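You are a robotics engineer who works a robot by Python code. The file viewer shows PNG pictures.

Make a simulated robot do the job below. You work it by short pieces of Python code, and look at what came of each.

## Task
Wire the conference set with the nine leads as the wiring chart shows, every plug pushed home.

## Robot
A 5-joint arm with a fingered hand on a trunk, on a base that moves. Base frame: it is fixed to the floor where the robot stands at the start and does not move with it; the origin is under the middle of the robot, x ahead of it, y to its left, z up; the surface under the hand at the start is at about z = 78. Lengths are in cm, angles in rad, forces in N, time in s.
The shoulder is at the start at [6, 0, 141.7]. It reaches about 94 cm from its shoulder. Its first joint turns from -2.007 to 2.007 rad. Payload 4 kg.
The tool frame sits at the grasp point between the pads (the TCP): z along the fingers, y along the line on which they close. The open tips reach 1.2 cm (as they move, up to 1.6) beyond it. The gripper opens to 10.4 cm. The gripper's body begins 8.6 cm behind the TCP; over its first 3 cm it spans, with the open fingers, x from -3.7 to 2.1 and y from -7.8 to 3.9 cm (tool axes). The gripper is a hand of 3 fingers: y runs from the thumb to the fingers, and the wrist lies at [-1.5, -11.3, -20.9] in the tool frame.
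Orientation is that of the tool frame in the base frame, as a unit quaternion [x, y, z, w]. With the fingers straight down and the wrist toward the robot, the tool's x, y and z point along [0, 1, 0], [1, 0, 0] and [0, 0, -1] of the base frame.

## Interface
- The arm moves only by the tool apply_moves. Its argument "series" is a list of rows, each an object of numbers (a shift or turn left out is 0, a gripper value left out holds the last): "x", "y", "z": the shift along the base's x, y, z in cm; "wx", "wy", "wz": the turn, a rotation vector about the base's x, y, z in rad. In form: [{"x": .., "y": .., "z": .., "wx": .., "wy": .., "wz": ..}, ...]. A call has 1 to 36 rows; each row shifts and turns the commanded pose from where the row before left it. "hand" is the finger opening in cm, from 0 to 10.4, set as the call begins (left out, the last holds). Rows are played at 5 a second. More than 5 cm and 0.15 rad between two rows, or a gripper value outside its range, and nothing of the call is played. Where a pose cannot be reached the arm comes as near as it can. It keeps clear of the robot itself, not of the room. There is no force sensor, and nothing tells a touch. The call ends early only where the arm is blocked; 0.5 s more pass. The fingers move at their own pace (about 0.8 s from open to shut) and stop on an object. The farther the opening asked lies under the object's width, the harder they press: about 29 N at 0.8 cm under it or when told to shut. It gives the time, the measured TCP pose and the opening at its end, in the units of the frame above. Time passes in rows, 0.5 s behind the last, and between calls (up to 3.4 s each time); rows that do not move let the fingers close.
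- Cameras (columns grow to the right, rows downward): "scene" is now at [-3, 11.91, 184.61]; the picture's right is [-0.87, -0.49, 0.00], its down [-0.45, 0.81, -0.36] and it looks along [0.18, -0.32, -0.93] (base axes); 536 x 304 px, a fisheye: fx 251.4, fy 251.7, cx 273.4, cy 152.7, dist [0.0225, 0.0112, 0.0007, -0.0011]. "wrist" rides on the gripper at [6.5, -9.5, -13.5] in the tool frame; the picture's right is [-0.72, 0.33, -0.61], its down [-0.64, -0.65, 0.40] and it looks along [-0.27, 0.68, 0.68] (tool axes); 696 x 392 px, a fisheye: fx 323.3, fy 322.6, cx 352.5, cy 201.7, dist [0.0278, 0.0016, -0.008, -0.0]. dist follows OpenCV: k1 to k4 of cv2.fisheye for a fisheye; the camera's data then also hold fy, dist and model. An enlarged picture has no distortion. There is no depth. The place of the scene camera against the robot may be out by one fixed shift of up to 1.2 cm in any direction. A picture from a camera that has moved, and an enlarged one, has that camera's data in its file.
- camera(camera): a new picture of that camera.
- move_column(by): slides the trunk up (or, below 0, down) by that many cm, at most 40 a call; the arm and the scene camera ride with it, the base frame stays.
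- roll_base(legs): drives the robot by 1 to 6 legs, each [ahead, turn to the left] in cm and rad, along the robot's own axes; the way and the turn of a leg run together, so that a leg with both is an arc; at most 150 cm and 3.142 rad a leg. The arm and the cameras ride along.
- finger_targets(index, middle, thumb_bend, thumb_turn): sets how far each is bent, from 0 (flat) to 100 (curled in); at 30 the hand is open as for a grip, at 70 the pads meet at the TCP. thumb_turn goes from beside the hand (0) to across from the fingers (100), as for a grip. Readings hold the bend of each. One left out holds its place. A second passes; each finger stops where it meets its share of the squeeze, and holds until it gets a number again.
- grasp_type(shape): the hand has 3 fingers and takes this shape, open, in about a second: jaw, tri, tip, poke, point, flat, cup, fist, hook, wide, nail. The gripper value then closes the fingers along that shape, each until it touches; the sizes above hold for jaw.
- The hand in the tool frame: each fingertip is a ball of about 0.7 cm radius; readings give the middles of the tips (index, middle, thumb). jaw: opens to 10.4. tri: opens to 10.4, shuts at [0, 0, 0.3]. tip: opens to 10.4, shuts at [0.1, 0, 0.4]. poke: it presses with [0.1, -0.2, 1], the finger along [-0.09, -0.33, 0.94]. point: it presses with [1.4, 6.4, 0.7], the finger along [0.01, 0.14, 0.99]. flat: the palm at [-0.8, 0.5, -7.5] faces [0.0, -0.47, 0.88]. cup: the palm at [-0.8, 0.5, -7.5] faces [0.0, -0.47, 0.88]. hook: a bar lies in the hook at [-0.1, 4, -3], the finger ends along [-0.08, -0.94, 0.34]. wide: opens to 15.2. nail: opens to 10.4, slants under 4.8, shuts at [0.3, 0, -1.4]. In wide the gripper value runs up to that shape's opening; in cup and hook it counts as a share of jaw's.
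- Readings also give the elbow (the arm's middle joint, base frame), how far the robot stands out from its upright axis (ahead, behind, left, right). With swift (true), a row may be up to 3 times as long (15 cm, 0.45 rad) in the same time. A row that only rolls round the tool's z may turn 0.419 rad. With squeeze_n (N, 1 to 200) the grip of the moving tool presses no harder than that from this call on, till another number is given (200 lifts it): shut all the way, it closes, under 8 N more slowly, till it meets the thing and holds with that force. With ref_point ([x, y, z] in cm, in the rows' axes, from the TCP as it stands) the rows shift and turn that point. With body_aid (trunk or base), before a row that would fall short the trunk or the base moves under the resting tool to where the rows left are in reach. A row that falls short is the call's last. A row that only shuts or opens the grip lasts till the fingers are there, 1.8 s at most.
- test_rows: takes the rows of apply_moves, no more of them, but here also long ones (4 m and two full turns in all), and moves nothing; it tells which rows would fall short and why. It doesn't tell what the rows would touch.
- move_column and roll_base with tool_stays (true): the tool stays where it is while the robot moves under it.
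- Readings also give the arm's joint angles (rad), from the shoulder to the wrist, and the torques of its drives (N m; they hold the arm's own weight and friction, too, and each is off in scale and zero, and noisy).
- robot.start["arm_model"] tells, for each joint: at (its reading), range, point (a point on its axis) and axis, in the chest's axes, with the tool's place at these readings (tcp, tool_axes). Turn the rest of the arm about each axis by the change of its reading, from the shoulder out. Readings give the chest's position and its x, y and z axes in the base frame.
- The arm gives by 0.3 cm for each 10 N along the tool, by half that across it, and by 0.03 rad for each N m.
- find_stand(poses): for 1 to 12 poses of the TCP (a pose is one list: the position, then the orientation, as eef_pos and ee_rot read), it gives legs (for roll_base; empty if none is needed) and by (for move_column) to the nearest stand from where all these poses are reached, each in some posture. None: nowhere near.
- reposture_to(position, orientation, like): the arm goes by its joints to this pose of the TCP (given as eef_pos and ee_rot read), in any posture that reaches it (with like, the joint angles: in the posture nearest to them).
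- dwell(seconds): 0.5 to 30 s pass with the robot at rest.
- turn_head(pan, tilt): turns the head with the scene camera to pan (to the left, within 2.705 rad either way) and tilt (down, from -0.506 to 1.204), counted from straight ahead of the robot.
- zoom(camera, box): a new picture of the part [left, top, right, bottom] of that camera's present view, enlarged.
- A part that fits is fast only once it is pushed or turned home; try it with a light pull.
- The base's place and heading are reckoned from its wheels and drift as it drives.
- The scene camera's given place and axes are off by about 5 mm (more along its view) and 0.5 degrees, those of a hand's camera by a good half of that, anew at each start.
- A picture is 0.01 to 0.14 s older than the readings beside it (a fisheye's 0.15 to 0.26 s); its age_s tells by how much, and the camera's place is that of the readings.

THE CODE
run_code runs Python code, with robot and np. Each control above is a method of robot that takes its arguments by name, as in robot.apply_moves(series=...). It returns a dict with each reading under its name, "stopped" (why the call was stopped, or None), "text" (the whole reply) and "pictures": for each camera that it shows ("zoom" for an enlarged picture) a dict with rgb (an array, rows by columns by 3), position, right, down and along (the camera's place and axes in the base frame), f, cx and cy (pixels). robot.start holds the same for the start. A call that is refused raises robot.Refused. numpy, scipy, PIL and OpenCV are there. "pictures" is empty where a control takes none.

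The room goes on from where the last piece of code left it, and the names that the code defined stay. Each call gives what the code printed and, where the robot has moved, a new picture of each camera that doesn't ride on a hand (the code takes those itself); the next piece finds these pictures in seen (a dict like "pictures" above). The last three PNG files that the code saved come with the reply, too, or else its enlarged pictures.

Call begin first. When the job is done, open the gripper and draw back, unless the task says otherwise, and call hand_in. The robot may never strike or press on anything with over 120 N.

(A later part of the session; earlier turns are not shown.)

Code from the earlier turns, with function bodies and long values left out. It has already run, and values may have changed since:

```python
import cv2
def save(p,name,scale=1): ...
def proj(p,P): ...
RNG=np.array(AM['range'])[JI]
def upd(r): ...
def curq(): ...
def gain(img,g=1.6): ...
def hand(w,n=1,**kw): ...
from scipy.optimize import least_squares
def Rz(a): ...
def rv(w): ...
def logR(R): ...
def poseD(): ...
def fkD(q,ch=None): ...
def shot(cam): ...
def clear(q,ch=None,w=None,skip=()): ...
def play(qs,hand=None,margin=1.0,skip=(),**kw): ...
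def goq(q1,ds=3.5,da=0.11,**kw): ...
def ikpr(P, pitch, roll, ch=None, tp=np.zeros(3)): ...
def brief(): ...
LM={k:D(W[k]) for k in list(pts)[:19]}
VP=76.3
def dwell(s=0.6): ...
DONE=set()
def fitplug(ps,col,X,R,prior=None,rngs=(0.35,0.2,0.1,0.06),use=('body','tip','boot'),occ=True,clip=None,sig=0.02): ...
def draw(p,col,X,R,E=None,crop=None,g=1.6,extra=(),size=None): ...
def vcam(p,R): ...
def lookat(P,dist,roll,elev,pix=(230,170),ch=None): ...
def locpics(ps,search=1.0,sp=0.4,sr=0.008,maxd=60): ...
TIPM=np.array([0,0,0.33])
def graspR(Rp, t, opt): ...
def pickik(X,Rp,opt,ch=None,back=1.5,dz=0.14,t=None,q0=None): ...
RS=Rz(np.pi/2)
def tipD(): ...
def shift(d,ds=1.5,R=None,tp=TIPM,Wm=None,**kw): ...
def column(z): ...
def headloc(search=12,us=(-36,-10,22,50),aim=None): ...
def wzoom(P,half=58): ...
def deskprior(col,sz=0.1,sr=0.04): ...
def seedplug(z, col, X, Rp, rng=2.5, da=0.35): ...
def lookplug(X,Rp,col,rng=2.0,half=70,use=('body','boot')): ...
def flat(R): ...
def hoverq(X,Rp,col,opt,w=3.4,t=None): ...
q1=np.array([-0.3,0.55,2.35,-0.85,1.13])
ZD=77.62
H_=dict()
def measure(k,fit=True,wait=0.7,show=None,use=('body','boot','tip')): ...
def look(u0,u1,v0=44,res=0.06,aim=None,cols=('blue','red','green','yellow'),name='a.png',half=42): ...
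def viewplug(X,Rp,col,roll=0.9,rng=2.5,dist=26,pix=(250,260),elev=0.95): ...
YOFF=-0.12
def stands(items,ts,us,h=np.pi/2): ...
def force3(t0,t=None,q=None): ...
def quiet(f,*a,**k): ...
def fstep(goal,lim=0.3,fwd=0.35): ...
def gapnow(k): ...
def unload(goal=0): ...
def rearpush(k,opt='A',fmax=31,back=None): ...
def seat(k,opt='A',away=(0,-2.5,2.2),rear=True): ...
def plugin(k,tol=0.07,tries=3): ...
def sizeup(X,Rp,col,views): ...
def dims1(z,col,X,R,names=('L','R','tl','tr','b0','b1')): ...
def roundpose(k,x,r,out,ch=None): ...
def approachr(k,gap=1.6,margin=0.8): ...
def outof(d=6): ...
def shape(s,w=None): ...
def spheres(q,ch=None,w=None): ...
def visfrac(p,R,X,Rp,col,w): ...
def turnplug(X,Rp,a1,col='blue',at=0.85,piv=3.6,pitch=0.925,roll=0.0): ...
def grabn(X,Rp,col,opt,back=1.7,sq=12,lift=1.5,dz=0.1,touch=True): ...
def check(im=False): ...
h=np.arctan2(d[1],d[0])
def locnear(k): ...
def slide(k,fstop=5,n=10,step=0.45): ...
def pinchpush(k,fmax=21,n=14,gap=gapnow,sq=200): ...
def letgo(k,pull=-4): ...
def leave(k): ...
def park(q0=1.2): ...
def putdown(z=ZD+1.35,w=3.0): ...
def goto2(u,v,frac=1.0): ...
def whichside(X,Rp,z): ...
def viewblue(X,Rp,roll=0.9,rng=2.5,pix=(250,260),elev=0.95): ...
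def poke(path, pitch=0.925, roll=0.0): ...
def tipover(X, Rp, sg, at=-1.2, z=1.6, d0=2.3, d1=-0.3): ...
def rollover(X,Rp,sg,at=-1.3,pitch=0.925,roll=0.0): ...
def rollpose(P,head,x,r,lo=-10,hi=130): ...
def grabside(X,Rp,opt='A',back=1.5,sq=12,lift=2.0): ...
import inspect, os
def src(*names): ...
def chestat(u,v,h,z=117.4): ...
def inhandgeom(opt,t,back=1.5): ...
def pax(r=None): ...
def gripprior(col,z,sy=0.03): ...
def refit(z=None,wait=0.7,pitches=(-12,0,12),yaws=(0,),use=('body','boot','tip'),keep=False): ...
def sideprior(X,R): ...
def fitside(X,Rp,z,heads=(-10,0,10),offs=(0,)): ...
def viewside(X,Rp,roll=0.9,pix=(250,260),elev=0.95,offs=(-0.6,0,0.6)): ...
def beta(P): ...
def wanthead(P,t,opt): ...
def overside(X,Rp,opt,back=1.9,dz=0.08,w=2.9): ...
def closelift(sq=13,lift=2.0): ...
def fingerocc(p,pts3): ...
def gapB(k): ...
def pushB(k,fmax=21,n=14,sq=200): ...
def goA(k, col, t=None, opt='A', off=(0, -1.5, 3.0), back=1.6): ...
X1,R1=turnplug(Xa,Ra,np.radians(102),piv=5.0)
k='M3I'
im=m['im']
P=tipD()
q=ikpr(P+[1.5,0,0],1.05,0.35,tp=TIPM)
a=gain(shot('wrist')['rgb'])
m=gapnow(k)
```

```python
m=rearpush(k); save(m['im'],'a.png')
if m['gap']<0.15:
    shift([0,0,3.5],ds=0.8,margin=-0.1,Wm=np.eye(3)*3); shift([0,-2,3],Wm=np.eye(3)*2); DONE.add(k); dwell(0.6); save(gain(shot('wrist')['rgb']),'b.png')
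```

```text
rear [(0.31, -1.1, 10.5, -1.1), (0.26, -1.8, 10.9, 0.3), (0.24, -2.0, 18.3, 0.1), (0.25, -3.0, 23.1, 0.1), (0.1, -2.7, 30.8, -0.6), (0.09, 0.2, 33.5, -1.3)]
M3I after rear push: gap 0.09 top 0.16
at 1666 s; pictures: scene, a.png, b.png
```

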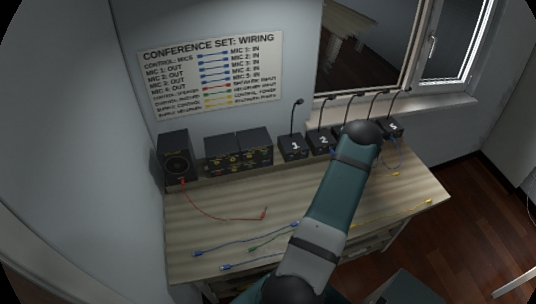

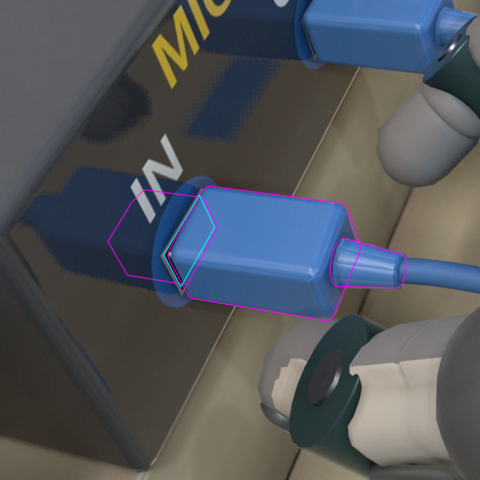

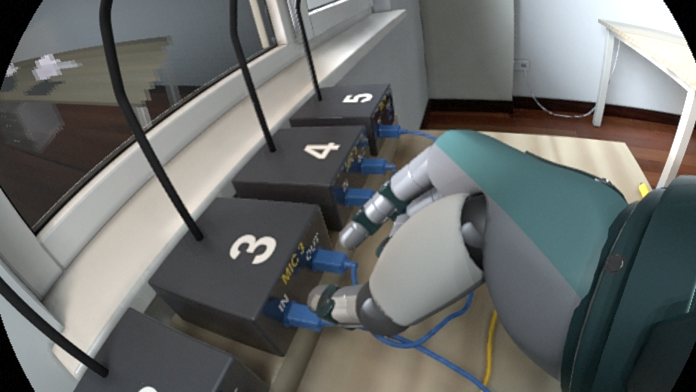

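```python
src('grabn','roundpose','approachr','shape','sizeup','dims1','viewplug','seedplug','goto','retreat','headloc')
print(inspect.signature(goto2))
for sh,tm in (('nail',np.array([0.22,0,-1.42])),('tip',np.array([0,0,0.33]))):
  for opt in 'AB':
    for t in (10,20,30,40,48):
        R=graspR(np.eye(3),np.radians(t),opt); p=np.array([-1.4,0,0])-R@tm; c=vcam(p,R); c.update(tool=(p,R),tips=tm+np.array([[0,1.2,0],[0,0,0],[0,-1.2,0]]))
        H_.clear(); xs=np.arange(-3.5,4.6,0.5); P=np.stack([xs,0*xs,0*xs+0.2],1); o=fingerocc(c,P); uv=proj(c,P)
        print(sh,opt,t,''.join('#' if a else ('o' if v[1]>388 else '.') for a,v in zip(o,uv)))
```

```text
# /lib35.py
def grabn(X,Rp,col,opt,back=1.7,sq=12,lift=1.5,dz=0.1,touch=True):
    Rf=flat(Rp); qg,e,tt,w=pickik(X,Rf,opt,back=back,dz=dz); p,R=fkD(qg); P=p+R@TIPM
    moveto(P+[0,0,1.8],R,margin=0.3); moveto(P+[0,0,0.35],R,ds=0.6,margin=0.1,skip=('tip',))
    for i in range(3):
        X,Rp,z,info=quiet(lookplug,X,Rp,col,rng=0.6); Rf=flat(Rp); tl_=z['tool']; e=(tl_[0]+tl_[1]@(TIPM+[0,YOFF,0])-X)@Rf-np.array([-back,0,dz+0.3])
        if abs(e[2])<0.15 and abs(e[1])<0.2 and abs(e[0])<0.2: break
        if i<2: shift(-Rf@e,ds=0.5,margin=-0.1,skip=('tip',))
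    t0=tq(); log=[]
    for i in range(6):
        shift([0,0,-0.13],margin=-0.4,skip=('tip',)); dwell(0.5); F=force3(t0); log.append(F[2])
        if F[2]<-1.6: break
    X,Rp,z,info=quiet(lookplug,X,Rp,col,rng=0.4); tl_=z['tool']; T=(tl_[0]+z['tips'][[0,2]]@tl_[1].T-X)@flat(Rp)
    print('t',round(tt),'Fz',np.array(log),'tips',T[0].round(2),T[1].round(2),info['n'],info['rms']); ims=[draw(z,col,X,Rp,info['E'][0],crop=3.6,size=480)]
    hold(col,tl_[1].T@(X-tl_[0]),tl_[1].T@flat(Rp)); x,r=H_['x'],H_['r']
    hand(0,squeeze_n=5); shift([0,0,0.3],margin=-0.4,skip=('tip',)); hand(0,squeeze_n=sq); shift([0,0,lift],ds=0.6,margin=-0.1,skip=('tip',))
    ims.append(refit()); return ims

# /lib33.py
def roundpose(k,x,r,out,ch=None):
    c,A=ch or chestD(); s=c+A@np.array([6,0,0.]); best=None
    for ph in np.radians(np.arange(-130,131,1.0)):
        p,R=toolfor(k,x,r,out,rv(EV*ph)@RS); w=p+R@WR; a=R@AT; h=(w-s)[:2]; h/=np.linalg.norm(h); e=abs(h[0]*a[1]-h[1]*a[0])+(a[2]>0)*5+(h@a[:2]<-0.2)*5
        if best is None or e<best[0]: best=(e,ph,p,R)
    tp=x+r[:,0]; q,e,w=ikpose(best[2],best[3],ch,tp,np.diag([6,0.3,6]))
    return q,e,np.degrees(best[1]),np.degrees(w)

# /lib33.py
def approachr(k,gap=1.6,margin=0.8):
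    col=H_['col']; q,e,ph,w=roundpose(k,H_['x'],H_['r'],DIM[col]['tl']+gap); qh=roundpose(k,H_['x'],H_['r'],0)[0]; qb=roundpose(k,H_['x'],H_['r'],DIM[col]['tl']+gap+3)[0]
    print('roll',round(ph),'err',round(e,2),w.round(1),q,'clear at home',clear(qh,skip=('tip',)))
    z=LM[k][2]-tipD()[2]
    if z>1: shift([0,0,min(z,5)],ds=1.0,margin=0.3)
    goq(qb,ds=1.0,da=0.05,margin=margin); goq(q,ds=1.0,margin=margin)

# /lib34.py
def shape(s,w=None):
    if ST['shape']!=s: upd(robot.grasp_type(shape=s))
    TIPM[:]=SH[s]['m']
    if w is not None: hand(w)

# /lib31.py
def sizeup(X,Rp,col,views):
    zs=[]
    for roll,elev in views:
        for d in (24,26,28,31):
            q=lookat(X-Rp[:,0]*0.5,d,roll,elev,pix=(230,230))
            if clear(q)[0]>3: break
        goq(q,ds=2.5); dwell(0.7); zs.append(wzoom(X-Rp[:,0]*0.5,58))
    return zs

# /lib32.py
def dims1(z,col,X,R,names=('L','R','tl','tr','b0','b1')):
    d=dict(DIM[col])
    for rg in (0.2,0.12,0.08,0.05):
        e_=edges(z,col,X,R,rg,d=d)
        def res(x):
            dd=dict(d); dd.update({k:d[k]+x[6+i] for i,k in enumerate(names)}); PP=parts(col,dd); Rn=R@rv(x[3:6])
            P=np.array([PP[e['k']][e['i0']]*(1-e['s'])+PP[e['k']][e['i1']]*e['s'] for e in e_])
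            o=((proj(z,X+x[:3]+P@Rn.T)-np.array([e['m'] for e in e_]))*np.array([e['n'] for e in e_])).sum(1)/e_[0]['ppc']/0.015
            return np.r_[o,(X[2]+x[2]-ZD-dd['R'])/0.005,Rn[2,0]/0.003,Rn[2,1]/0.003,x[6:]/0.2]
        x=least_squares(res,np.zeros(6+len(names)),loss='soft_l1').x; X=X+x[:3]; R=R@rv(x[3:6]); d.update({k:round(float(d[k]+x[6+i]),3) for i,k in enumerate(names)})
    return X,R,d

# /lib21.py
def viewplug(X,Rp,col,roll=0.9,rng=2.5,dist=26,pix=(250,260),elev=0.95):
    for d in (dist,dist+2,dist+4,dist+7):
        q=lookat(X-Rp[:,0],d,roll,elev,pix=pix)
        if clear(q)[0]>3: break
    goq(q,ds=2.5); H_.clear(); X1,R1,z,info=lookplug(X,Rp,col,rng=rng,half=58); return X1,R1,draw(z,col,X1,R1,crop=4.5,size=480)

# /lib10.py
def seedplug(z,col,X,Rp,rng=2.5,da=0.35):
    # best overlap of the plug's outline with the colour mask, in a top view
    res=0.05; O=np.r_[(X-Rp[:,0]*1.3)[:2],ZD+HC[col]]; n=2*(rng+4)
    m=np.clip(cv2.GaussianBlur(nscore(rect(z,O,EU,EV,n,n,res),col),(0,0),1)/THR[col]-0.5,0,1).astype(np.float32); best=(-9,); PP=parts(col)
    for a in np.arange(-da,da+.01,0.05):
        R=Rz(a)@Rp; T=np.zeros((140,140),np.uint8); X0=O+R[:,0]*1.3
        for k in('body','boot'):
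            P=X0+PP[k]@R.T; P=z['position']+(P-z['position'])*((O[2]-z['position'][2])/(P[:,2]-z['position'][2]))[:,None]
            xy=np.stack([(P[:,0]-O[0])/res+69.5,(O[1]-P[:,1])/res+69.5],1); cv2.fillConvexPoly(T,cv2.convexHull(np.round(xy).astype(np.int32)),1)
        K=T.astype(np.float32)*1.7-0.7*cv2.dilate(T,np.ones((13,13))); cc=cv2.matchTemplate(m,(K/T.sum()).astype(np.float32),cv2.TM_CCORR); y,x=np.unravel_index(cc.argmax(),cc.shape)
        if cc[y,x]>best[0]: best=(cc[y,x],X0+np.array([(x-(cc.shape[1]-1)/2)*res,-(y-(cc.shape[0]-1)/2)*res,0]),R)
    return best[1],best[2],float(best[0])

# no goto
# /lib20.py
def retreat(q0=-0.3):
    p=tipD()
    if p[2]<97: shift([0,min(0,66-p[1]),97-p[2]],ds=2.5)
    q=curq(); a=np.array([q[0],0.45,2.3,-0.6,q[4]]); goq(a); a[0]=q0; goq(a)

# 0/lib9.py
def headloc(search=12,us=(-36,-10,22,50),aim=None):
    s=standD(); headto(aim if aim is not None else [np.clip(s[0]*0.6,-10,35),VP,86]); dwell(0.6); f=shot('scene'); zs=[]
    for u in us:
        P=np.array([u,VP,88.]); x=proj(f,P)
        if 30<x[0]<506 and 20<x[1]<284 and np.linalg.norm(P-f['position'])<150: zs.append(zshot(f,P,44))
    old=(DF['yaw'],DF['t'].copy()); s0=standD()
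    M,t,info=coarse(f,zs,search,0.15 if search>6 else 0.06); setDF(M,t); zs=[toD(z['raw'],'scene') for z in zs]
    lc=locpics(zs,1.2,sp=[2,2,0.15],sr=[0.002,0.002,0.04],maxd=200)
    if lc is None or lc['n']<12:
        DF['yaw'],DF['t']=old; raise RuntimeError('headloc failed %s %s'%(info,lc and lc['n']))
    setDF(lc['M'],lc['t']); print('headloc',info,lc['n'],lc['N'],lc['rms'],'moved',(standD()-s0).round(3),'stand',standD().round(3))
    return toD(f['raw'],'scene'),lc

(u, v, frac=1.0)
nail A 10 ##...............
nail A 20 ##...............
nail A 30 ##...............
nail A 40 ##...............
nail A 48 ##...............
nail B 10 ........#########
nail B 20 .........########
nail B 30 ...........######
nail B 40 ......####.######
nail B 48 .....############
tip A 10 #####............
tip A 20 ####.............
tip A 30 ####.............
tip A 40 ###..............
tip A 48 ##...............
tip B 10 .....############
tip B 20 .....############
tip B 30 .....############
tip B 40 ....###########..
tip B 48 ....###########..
at 1666 s; pictures: none, as the robot has not moved
```

```python
shift([-3,-5,3],Wm=np.eye(3)*2); q=curq(); q1=ikpr([-15,52,94],0.9,0.9,tp=TIPM); goq(q1)
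Xr,Rr,im0=viewplug(np.array([-18.4,56.7,ZD+.645]),Rz(np.radians(55)),'red')
h=wanthead(Xr,30,'B'); print(np.degrees(h))
X1,R1=turnplug(Xr,Rr,h-0.03,'red',at=-0.5,piv=3.7); hand(3.0)
Xr,Rr,im=viewplug(X1,R1,'red',rng=1.5); save(np.hstack([im0,im]),'a.png'); shape('nail',2.6); print(pickik(Xr,flat(Rr),'B',back=1.7,dz=0.1))
```

```text
Traceback (most recent call last):
  File "code147", line 1, in <module>
    shift([-3,-5,3],Wm=np.eye(3)*2); q=curq(); q1=ikpr([-15,52,94],0.9,0.9,tp=TIPM); goq(q1)
                                                  ~~~~^^^^^^^^^^^^^^^^^^^^^^^^^^^^^
RuntimeError: ik [ 0.787  0.358  2.566 -0.425  0.896] [ 0.473 -0.391 -0.076  0.552 -0.089]
at 1667 s; pictures: scene
```

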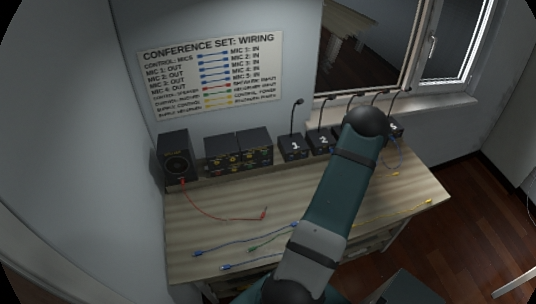

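```python
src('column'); column(126); q1=ikpr([-15,55,92],0.95,0.9,tp=TIPM); goq(q1)
Xr,Rr,im0=viewplug(np.array([-18.4,56.7,ZD+.645]),Rz(np.radians(55)),'red')
h=wanthead(Xr,30,'B'); print(np.degrees(h))
X1,R1=turnplug(Xr,Rr,h-0.03,'red',at=-0.5,piv=3.7); hand(3.0)
Xr,Rr,im=viewplug(X1,R1,'red',rng=1.5); save(np.hstack([im0,im]),'a.png'); shape('nail',2.6); print(pickik(Xr,flat(Rr),'B',back=1.7,dz=0.1))
```

```text
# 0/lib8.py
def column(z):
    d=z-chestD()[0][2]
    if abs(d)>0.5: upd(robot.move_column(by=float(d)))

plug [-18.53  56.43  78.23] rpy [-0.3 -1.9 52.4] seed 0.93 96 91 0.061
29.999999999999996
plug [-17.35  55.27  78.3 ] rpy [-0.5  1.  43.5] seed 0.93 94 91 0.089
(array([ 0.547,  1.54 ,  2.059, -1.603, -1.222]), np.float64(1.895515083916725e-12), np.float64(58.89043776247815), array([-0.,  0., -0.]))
at 1692 s; pictures: scene, a.png
```

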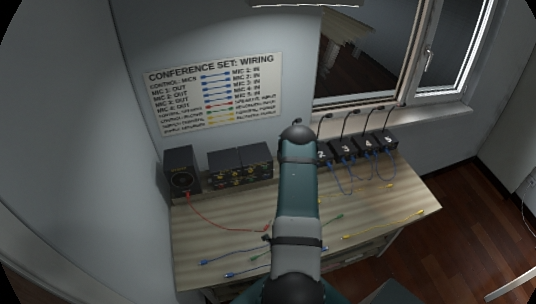

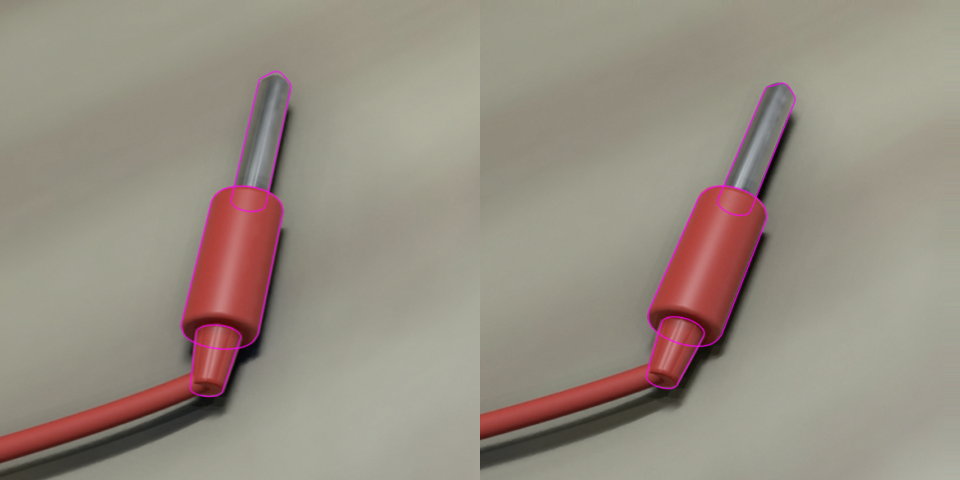

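```python
shape('tip'); h=wanthead(Xr,30,'B'); X1,R1=turnplug(Xr,Rr,h-0.02,'red',at=2.0,piv=3.0); hand(3.0)
Xr,Rr,im=viewplug(X1,R1,'red',rng=1.5); save(im,'a.png'); shape('nail',2.6); print(np.degrees(h),pickik(Xr,flat(Rr),'B',back=1.7,dz=0.1))
```

```text
Traceback (most recent call last):
  File "code149", line 2, in <module>
    Xr,Rr,im=viewplug(X1,R1,'red',rng=1.5); save(im,'a.png'); shape('nail',2.6); print(np.degrees(h),pickik(Xr,flat(Rr),'B',back=1.7,dz=0.1))
             ~~~~~~~~^^^^^^^^^^^^^^^^^^^^^
RuntimeError: clearance (0.77, 'tip', 'desk')
at 1704 s; pictures: scene
```

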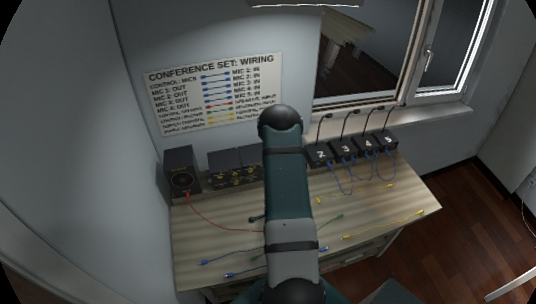

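```python
lib='''
def qline(q1,ds=2.0,da=0.1,arc=0.0):
    q0=curq(); q1=np.array(q1,float); f=lambda q:(lambda p,R:p+R@TIPM)(*fkD(q)); P0,P1=f(q0),f(q1); pit=lambda q:q[1]+q[2]+q[3]
    n=int(max(1,np.ceil(np.linalg.norm(P1-P0)/ds),np.ceil(np.abs(q1-q0).max()/da),np.ceil(abs(pit(q1)-pit(q0))/da))); qs=[]; q=q0
    for i in range(1,n):
        s=i/n; P=P0+(P1-P0)*s+[0,0,arc*np.sin(np.pi*s)]; qi=q0+(q1-q0)*s
        o=least_squares(lambda q:np.r_[f(q)-P,10*(pit(q)-pit(qi)),20*(q[4]-qi[4]),0.02*(q-qi)],np.clip(qi,RNG[:,0]+1e-3,RNG[:,1]-1e-3),bounds=(RNG[:,0],RNG[:,1])); qs.append(o.x)
    qs.append(q1); out=[]; a=q0
    for b in qs:
        m=int(np.ceil(np.abs(b-a).max()/(da*1.1))) or 1; out+=[a+(b-a)*(j+1)/m for j in range(m)]; a=b
    return out
def gol(q1,ds=2.0,da=0.09,arc=0.0,**kw): return play(qline(q1,ds,da,arc),**kw)
def viewq(X,Rp,roll=0.9,dist=26,pix=(250,260),elev=0.95):
    for d in (dist,dist+2,dist+4,dist+7):
        q=lookat(X-Rp[:,0],d,roll,elev,pix=pix)
        if clear(q)[0]>3: break
    gol(q)
def viewplug(X,Rp,col,roll=0.9,rng=2.5,dist=26,pix=(250,260),elev=0.95):
    viewq(X,Rp,roll,dist,pix,elev); H_.clear(); X1,R1,z,info=lookplug(X,Rp,col,rng=rng,half=58); return X1,R1,draw(z,col,X1,R1,crop=4.5,size=480)
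'''
open('/workdir/runs/start0/lib48.py','w').write(lib); exec(lib)
Xr,Rr,im=viewplug(X1,R1,'red',rng=1.5,roll=0.0); save(im,'a.png'); shape('nail',2.6); print(np.degrees(h),pickik(Xr,flat(Rr),'B',back=1.7,dz=0.1))
```

```text
plug [-16.56  54.32  78.19] rpy [ 0.2 -1.7 24. ] seed 0.93 100 97 0.078
28.0 (array([ 0.596,  1.307,  2.127, -1.08 , -0.721]), np.float64(1.322640519346854e-12), np.float64(27.87700583224996), array([0., 0., 0.]))
at 1709 s; pictures: scene, a.png
```

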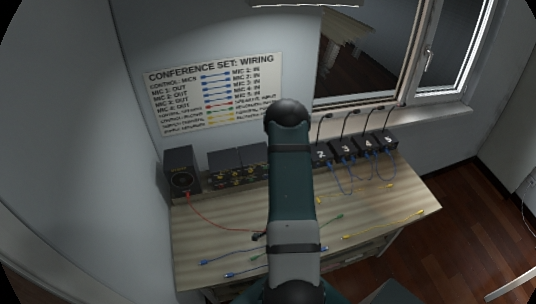

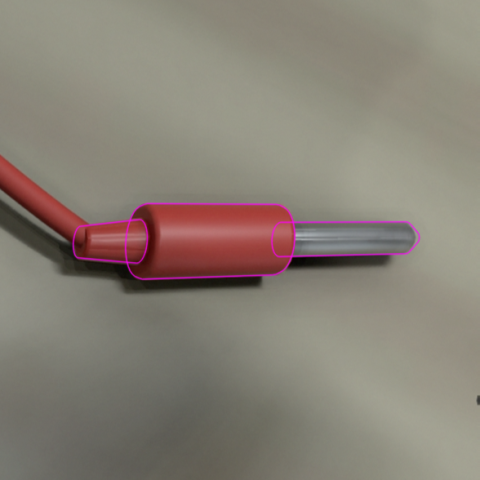

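```python
lib='''
def pickn(X,Rp,col,opt,w=2.6,back=1.6,sq=12):
    H_.clear(); Rf=flat(Rp); shape('nail',w); qg,qv,qh=hoverq(X,Rf,col,opt,w); gol(qh); gol(qv)
    X,Rp,z,info=lookplug(X,Rf,col,rng=1.0); return grabn(X,Rp,col,opt,back=back,sq=sq)
'''
open('/workdir/runs/start0/lib49.py','w').write(lib); exec(lib)
k='C_SPK'; ims=pickn(Xr,Rr,'red','B'); save(np.hstack(ims),'a.png'); print(roundpose(k,H_['x'],H_['r'],3+4.5),clear(roundpose(k,H_['x'],H_['r'],0)[0],skip=('tip',)))
```

```text
grasp t 28.1 err 0.0 hover [-0.  -2.   2.4] 0.92 clear (0.44, 'kn', 'desk')
plug [-16.58  54.16  78.33] rpy [ 0.1 -0.2 24.4] seed 0.94 87 87 0.031
t 28 Fz [ 0.2  0.  -2.7] tips [-1.55  1.95  0.1 ] [-1.55 -2.11  0.21] 79 0.052
inhand t 29 skew -1.1 twist 0.1 dx [-0.08 -0.41 -0.02] tips [-1.63  1.18 -0.15] [-1.57 -1.18  0.08] w 0.69 67 67 0.056
(array([ 0.238,  1.096,  1.698, -0.044, -1.666]), np.float64(1.270541816568646e-07), np.float64(-36.0), array([-0.   ,  0.097,  0.   ])) (0.45, 'mid', 'stack')
at 1725 s; pictures: scene, a.png
```

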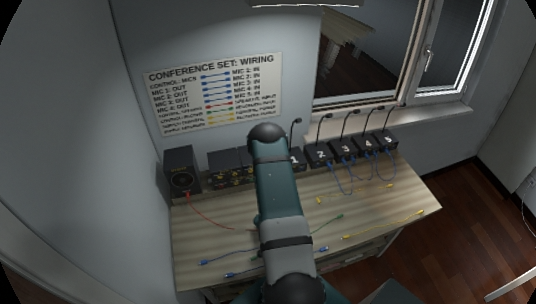

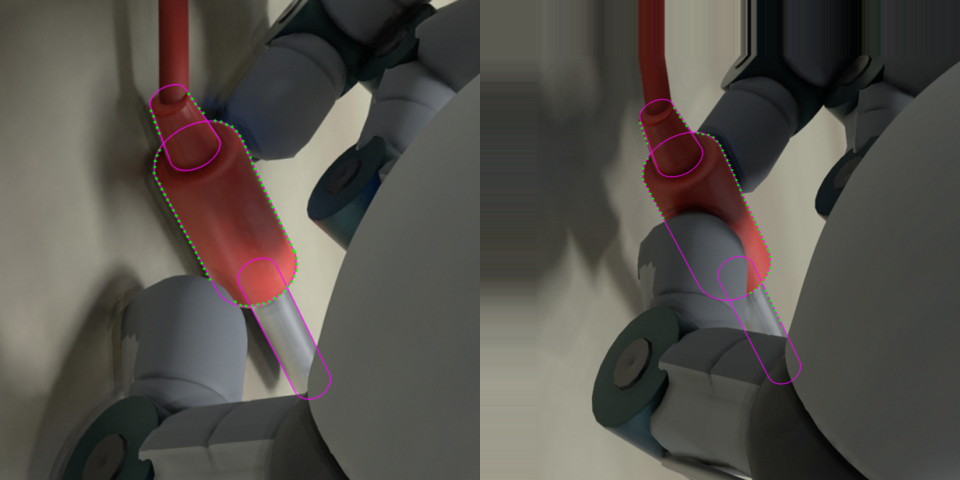

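```python
shift([0,0,3],ds=0.8); q=roundpose(k,H_['x'],H_['r'],3+4.5)[0]; gol(q,ds=1.2,da=0.05); im=refit(); H_['r0']=H_['r'].copy()
q,e,ph,w=roundpose(k,H_['x'],H_['r'],3+1.8); gol(q,ds=0.8); m=measure(k); save(np.hstack([im,m['im']]),'a.png'); save(gain(shot('wrist')['rgb']),'b.png')
```

```text
inhand t 27 skew -0.9 twist 0.1 dx [ 0.04 -0.    0.  ] tips [-1.63  1.16  0.03] [-1.62 -1.17  0.12] w 0.7 66 66 0.047
C_SPK du 0.08 dz -0.13 depth -1.61 gap 4.61 | yaw 0.2 pitch 0.3 roll -36.0 | slip [-0.01 -0.01  0.01] n 66 0.073 loc 2 0.02 [ 0.12  0.14 -0.15] w 0.7
at 1733 s; pictures: scene, a.png, b.png
```

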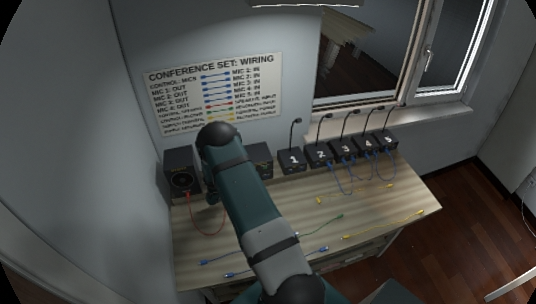

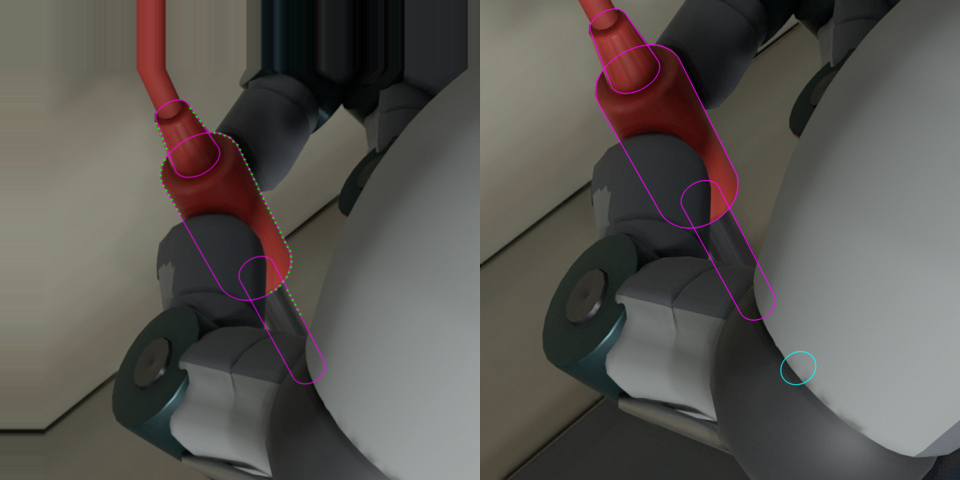

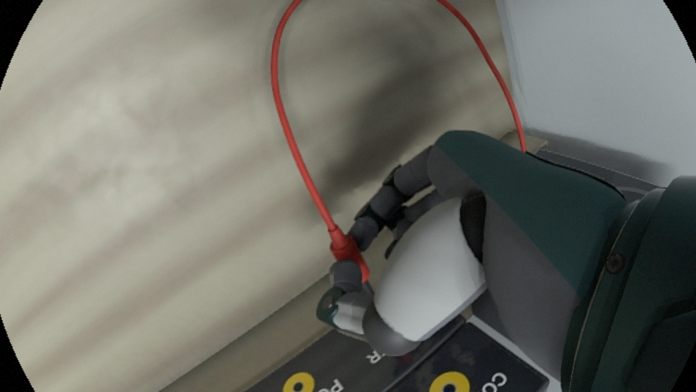

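```python
qa=curq(); out=[]
def locall(search=0.9):
    zs=[wzoom(np.array([x,y],float),105) for x,y in ((150,290),(300,290),(470,290))]
    return locpics(zs,search)
for d in ([0,0.8,3],[0,0,3],[-4,0,0],[4,0,-3],[0,0,-3]):
    shift(d,ds=1.0,margin=0.4,Wm=np.diag([6,0.3,6])); dwell(0.7); lc=locall(); p,R=poseD(); tp=H_['x']+H_['r'][:,0]*3
    if lc is None: print(d,None); continue
    p2,R2=lc['tool']; print(d,lc['n'],lc['rms'],'tip corr',(p2+R2@tp-p-R@tp).round(2),'tip',(p2+R2@tp-LM[k]).round(2)); out.append(gain(shot('wrist')['rgb']))
save(np.vstack([out[1],out[-1]]),'a.png')
```

```text
[0, 0.8, 3] 8 0.04 tip corr [-0.01  0.14 -0.15] tip [ 0.17 -0.8   2.74]
[0, 0, 3] 10 0.04 tip corr [ 0.16  0.22 -0.18] tip [ 0.18 -0.92  5.82]
[-4, 0, 0] 13 0.05 tip corr [ 0.04  0.23 -0.15] tip [-3.79 -0.93  5.73]
[4, 0, -3] 8 0.04 tip corr [ 0.12  0.22 -0.04] tip [ 0.13 -0.95  2.9 ]
[0, 0, -3] 3 0.02 tip corr [ 0.06  0.26 -0.13] tip [ 0.1  -0.95 -0.14]
at 1743 s; pictures: scene, a.png
```

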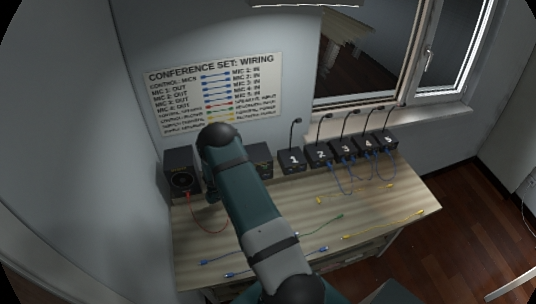

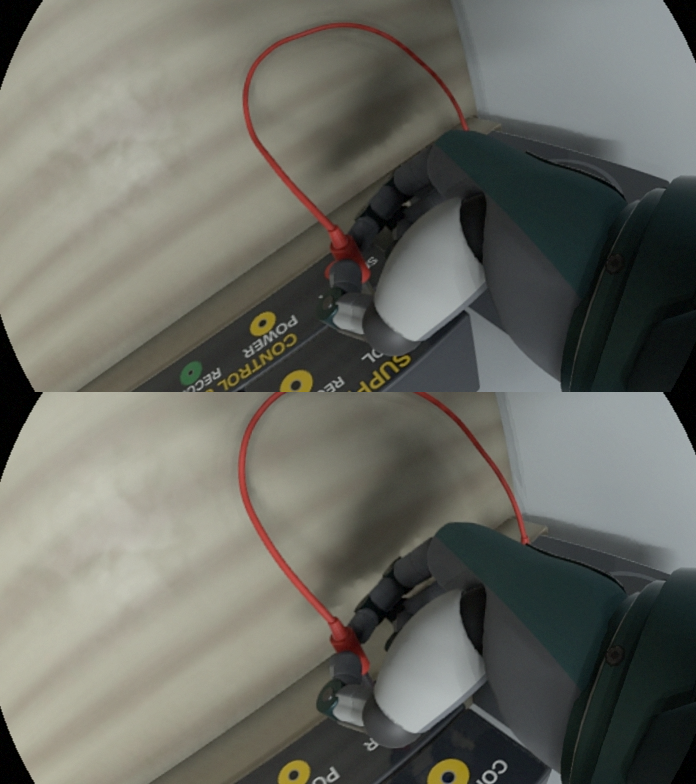

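```python
lib='''
def locall(search=0.9):
    zs=[wzoom(np.array([x,y],float),105) for x,y in ((150,290),(300,290),(470,290))]
    return locpics(zs,search)
def locnear(k):
    if 'r' in H_ and H_['r'][0,0]<0: return locall()
    S=LM[k]; f=vcam(*poseD()); zs=[wzoom(proj(f,S+[0,0,1.5]),125)]
    for P in H_.get('extra',[]) or ([np.array([-32,VP,89.])] if k=='SPK' else []):
        x=proj(f,P)
        if 20<x[0]<676 and 10<x[1]<382: zs.append(wzoom(x,90))
    return locpics(zs,0.9)
def gapB(k):
    H_['inside']=False; m=quiet(measure,k,use=('body','boot')); z=m['z']; p,R=z['tool']; m['T']=(p+(z['tips'][[0,2]]+[0,YOFF,0])@R.T-m['X'])@RS
    m['F3']=force3(H_['t0']); m['F']=m['F3'][1]; H_['r0']=H_['r0']@rv(0.5*logR(H_['r0'].T@H_['r'])); return m
'''
open('/workdir/runs/start0/lib50.py','w').write(lib); exec(lib)
m=plugin(k,tries=2); print(m.get('fail'),force3(H_['t0']))
if not m.get('fail'): slide(k); m2=gapB(k); print(m2['gap'],m2['F3']); save(np.hstack([m['im0'],m['im'],m2['im']]),'a.png')
```

```text
C_SPK aligned (array([ 0.01, -0.17, -0.07]), array([  0.2,   0.2, -36.1])) entered [-0.02  0.46  0.05] F -0.3 fit 65 0.064 loc 6
None [-0.3 -0.2  0.3]
 slide [[-0.1, 0.2, 0.3], [0.7, 1.3, 1.0], [-0.1, 2.4, 1.3], [0.6, 6.2, 1.1]]
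1.1182548081251014 [1.  6.4 0.8]
at 1752 s; pictures: scene, a.png
```

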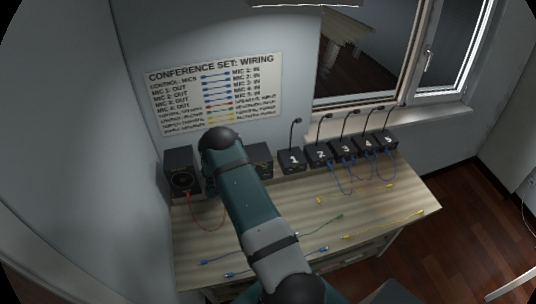

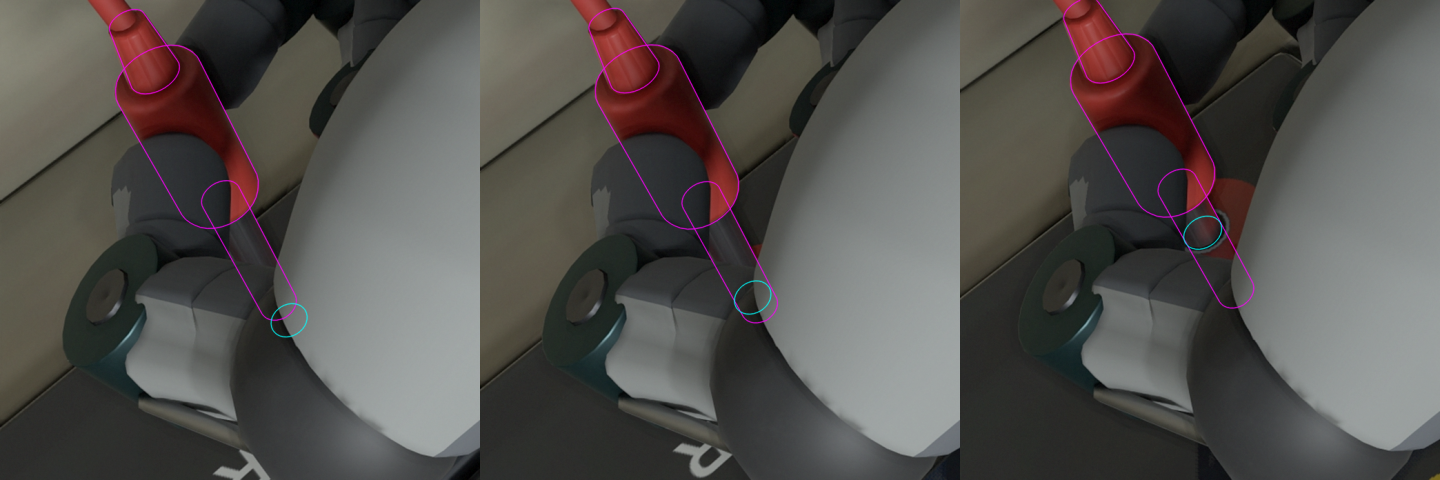

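```python
m=pushB(k,fmax=19,sq=22); save(m['im'],'a.png'); m2=gapnow(k); print(m2['gap'],m2['tg']); save(m2['im'],'b.png')
```

```text
Traceback (most recent call last):
  File "code155", line 1, in <module>
    m=pushB(k,fmax=19,sq=22); save(m['im'],'a.png'); m2=gapnow(k); print(m2['gap'],m2['tg']); save(m2['im'],'b.png')
RuntimeError: clearance (-0.35, 'wrist', 'stack')
at 1761 s; pictures: scene, 2492_zoom.png, 2493_zoom.png, 2494_zoom.png
```

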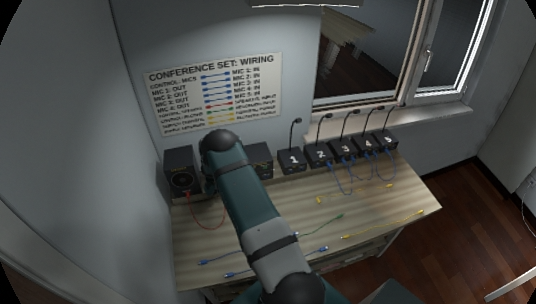

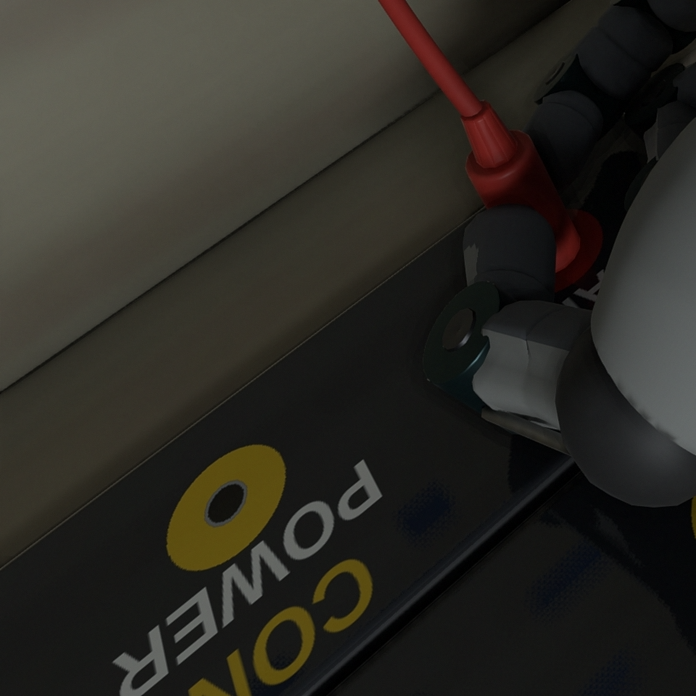

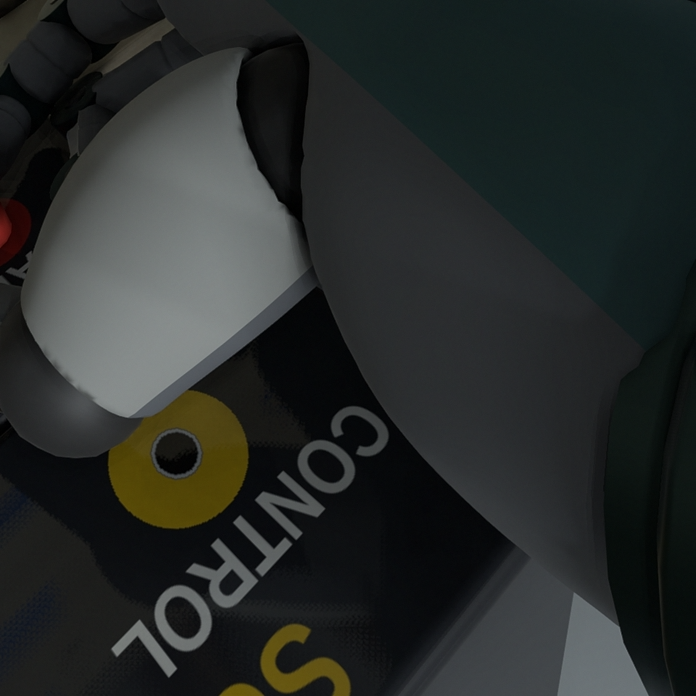

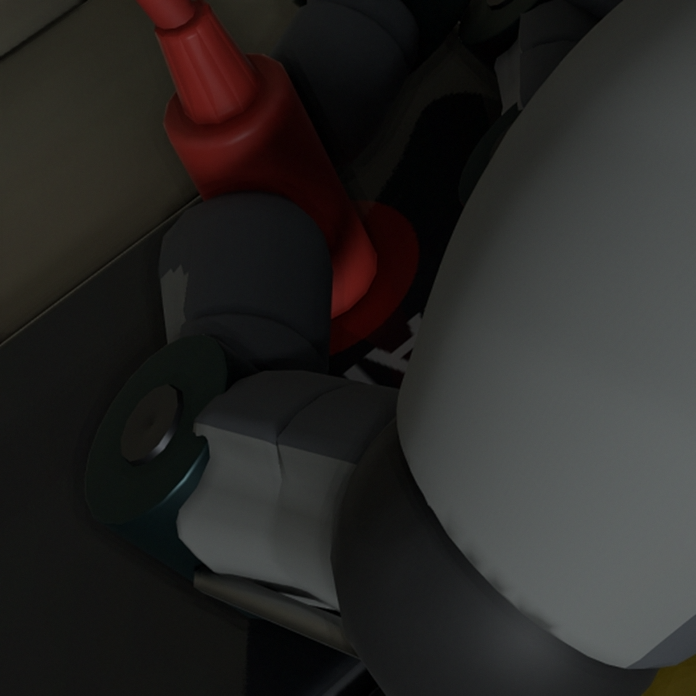

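```python
m=gapB(k); print(m['gap'],m['F3'],m['T'].round(2)); m2=gapnow(k); print(m2['gap'],m2['tg']); 
F=unload(-5); m3=gapnow(k); print(F,m3['gap'],m3['tg']); unload(0); fstep([0,0,0]); hand(2.6); m4=gapnow(k); print(m4['gap'],m4['tg']); save(np.hstack([m2['im'],m4['im']]),'a.png')
```

```text
-0.0749573685816074 [ 0.6 13.2  0.6] [[-1.5   0.92 -0.68]
 [-1.35 -0.78  0.6 ]]
-0.05028509738569653 1.0
[-1.5 -3.9 -0.6] -0.04552259185187779 1.0
-0.05894142063645802 -1
at 1768 s; pictures: scene, a.png
```

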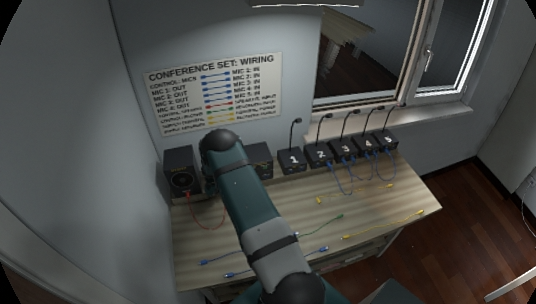

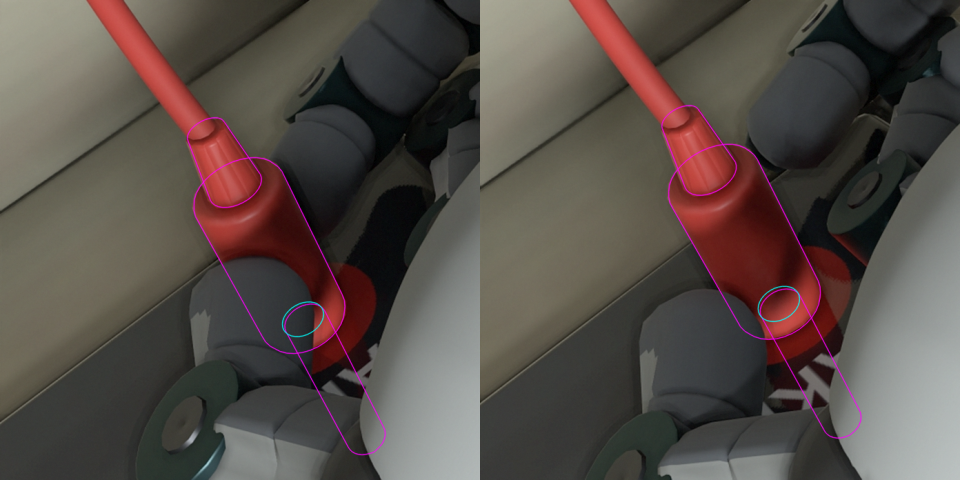

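```python
shift(-3.5*poseD()[1][:,2]+[0,-0.4,0],margin=-0.1,Wm=np.eye(3)*3,ds=0.8); shift([0,-4,3],margin=0.5,Wm=np.eye(3)*2); DONE.add(k); H_.clear()
q=curq(); a=np.array([q[0],0.4,2.3,-0.45,q[4]]); gol(ikpr(tipD()+[0,-6,10],1.0,-0.5,tp=TIPM)); a[4]=0; goq(a); a[0]=-0.55; print(clear(a)); brief()
```

```text
(-4.6, 'wrist', 'lwall')
t 1775.5 tcp [-38.04  62.58 107.99] q [ 0.213  0.391  2.307 -0.449  0.002] w 2.65 stand [-21.501   7.98    2.029] z 126.42
at 1775 s; pictures: scene
```

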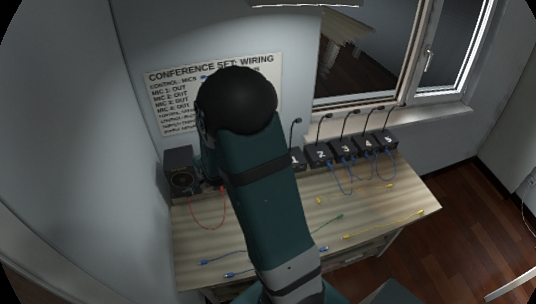

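```python
a=curq(); a[0]=1.9; a[1]=0.9; a[2]=2.2; a[3]=-0.9; print(clear(a)); b=curq(); b[0]=1.9; goq(b); goq(a); headloc(search=2); TV,PL=look(-55,65,34,res=0.07); brief()
```

```text
(20.63, 'kn', 'desk')
headloc (22.1, 0, 0.0, -0.2, 0.0) 73 73 0.04 moved [ 0.075 -0.01   0.001] stand [-21.401   7.957   2.03 ]
blue [31.7 73.2] -102
blue [-8.6 48. ] 8
blue [-46.5  45.3] -179
blue [-37.2  37.6] 178
green [14.6 50.2] 14
green [-26.5  42.4] -168
yellow [ 8.7 61.6] -90
t 1785.7 tcp [26.47 21.18 92.3 ] q [ 1.906  0.897  2.204 -0.902  0.002] w 2.65 stand [-21.401   7.957   2.03 ] z 126.42
at 1786 s; pictures: scene, a.png
```

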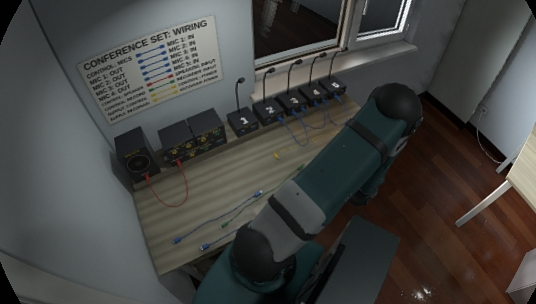

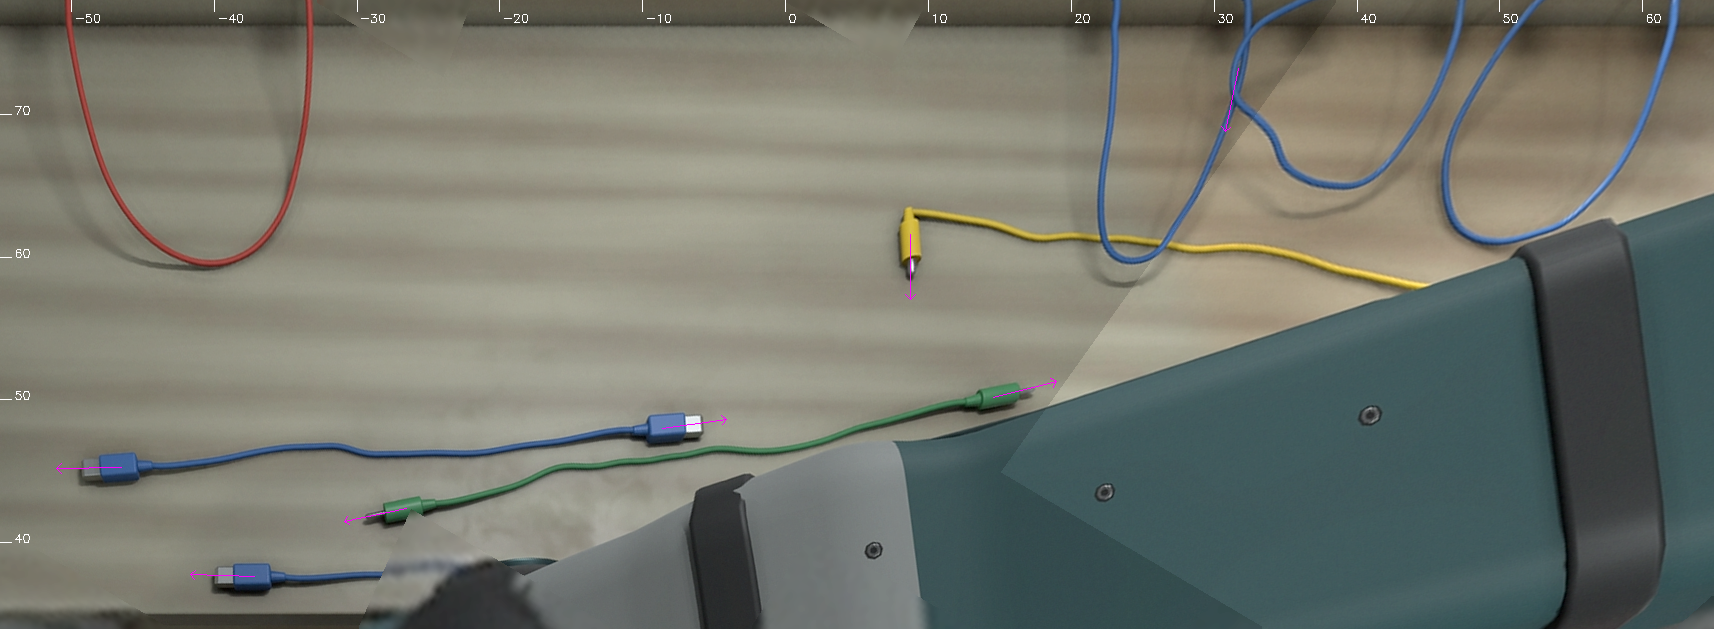

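```python
column(119); shape('tip',3.0); a=curq(); a[1]=0.5; a[2]=2.2; a[3]=-0.4; goq(a); a[0]=1.1; goq(a)
Xy,Ry,im0=viewplug(np.array([8.7,60.3,ZD+.645]),Rz(np.radians(-90)),'yellow',roll=0.5)
X1,R1=turnplug(Xy,Ry,np.radians(185),'yellow',at=0.3,piv=3.6); hand(3.0)
Xy,Ry,im=viewplug(X1,R1,'yellow',rng=2.0,roll=0.5); save(np.hstack([im0,im]),'a.png')
```

```text
plug [ 8.51 59.34 78.37] rpy [ -0.3   0.8 -85.8] seed 0.87 80 75 0.122
plug [ 4.92 62.6  78.33] rpy [  -0.1    0.1 -167.1] seed 0.87 79 79 0.096
at 1813 s; pictures: scene, a.png
```

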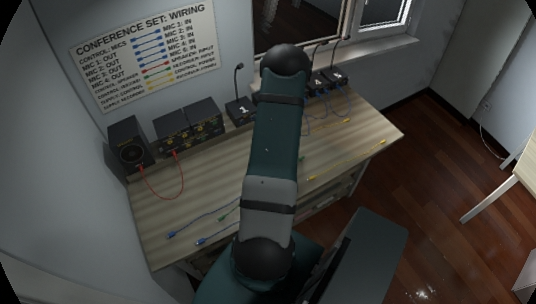

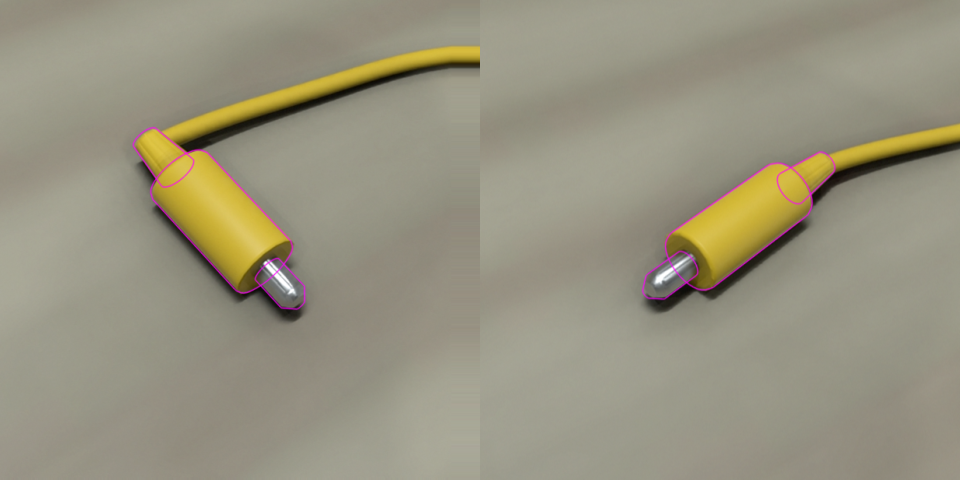

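```python
h=wanthead(Xy+[2,4,0],41,'A'); print(np.degrees(h))
X1,R1=turnplug(Xy,Ry,h-0.12,'yellow',at=0.3,piv=3.6); hand(3.0)
Xy,Ry,im=viewplug(X1,R1,'yellow',rng=2.0,roll=0.7); save(im,'a.png'); shape('nail',2.6); print(pickik(Xy,flat(Ry),'A',back=1.6,dz=0.1))
```

```text
104.0
plug [ 6.63 68.8  78.28] rpy [ -0.1   0.7 131.1] seed 0.51 24 10 0.333
(array([ 1.029,  1.196,  1.542, -0.274,  0.357]), np.float64(1.8842650225275624e-12), np.float64(12.665223103495713), array([-0.,  0., -0.]))
at 1829 s; pictures: scene, a.png
```

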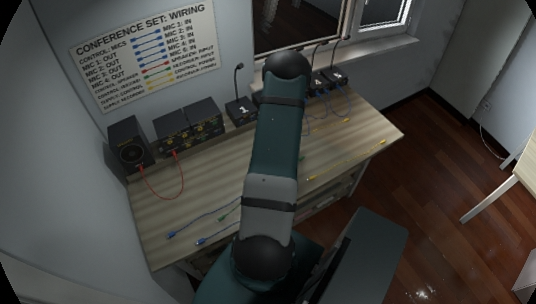

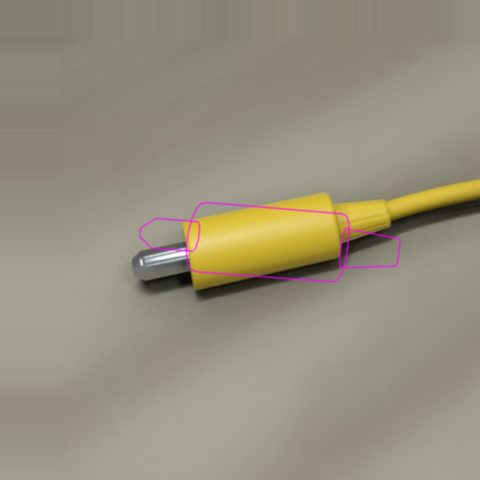

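```python
lib='''
def wideplug(X,Rp,col,rng=3.0,da=1.0,half=75):
    dwell(0.6); z=wzoom(X-Rp[:,0]*1.2,half); X1,R1,sc=seedplug(z,col,X,flat(Rp),rng,da)
    X2,R2,info=fitplug([z],col,X1,R1,deskprior(col),rngs=(0.25,0.12,0.06),use=('body','boot'))
    print('plug',X2.round(2),'heading',round(np.degrees(np.arctan2(R2[1,0],R2[0,0])),1),'seed',round(sc,2),info['n'],info.get('inl'),info['rms'])
    return X2,flat(R2),draw(z,col,X2,R2,crop=4.5,size=480)
def viewplug(X,Rp,col,roll=0.9,rng=2.5,dist=26,pix=(250,260),elev=0.95,da=0.9):
    viewq(X,Rp,roll,dist,pix,elev); H_.clear(); return wideplug(X,Rp,col,rng,da,half=66)
'''
open('/workdir/runs/start0/lib51.py','w').write(lib); exec(lib)
Xy,Ry,im=wideplug(Xy,Ry,'yellow'); save(im,'a.png'); stands([('Y',Xy,Ry,'A')],(36,40,44),(5,10,15,20)); 
import glob
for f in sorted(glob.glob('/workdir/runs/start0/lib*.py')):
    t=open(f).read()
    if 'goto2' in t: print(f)
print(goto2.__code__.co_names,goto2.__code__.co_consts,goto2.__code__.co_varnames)
```

```text
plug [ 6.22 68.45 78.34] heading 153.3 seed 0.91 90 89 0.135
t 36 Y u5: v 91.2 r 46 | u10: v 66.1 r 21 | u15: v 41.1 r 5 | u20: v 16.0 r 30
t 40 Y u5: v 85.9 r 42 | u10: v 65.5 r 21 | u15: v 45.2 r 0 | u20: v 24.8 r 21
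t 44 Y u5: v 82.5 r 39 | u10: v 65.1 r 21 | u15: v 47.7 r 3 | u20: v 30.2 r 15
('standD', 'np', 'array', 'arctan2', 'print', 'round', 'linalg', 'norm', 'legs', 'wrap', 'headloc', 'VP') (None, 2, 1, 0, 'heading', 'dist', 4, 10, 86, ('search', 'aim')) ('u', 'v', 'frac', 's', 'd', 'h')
at 1830 s; pictures: scene, a.png
```

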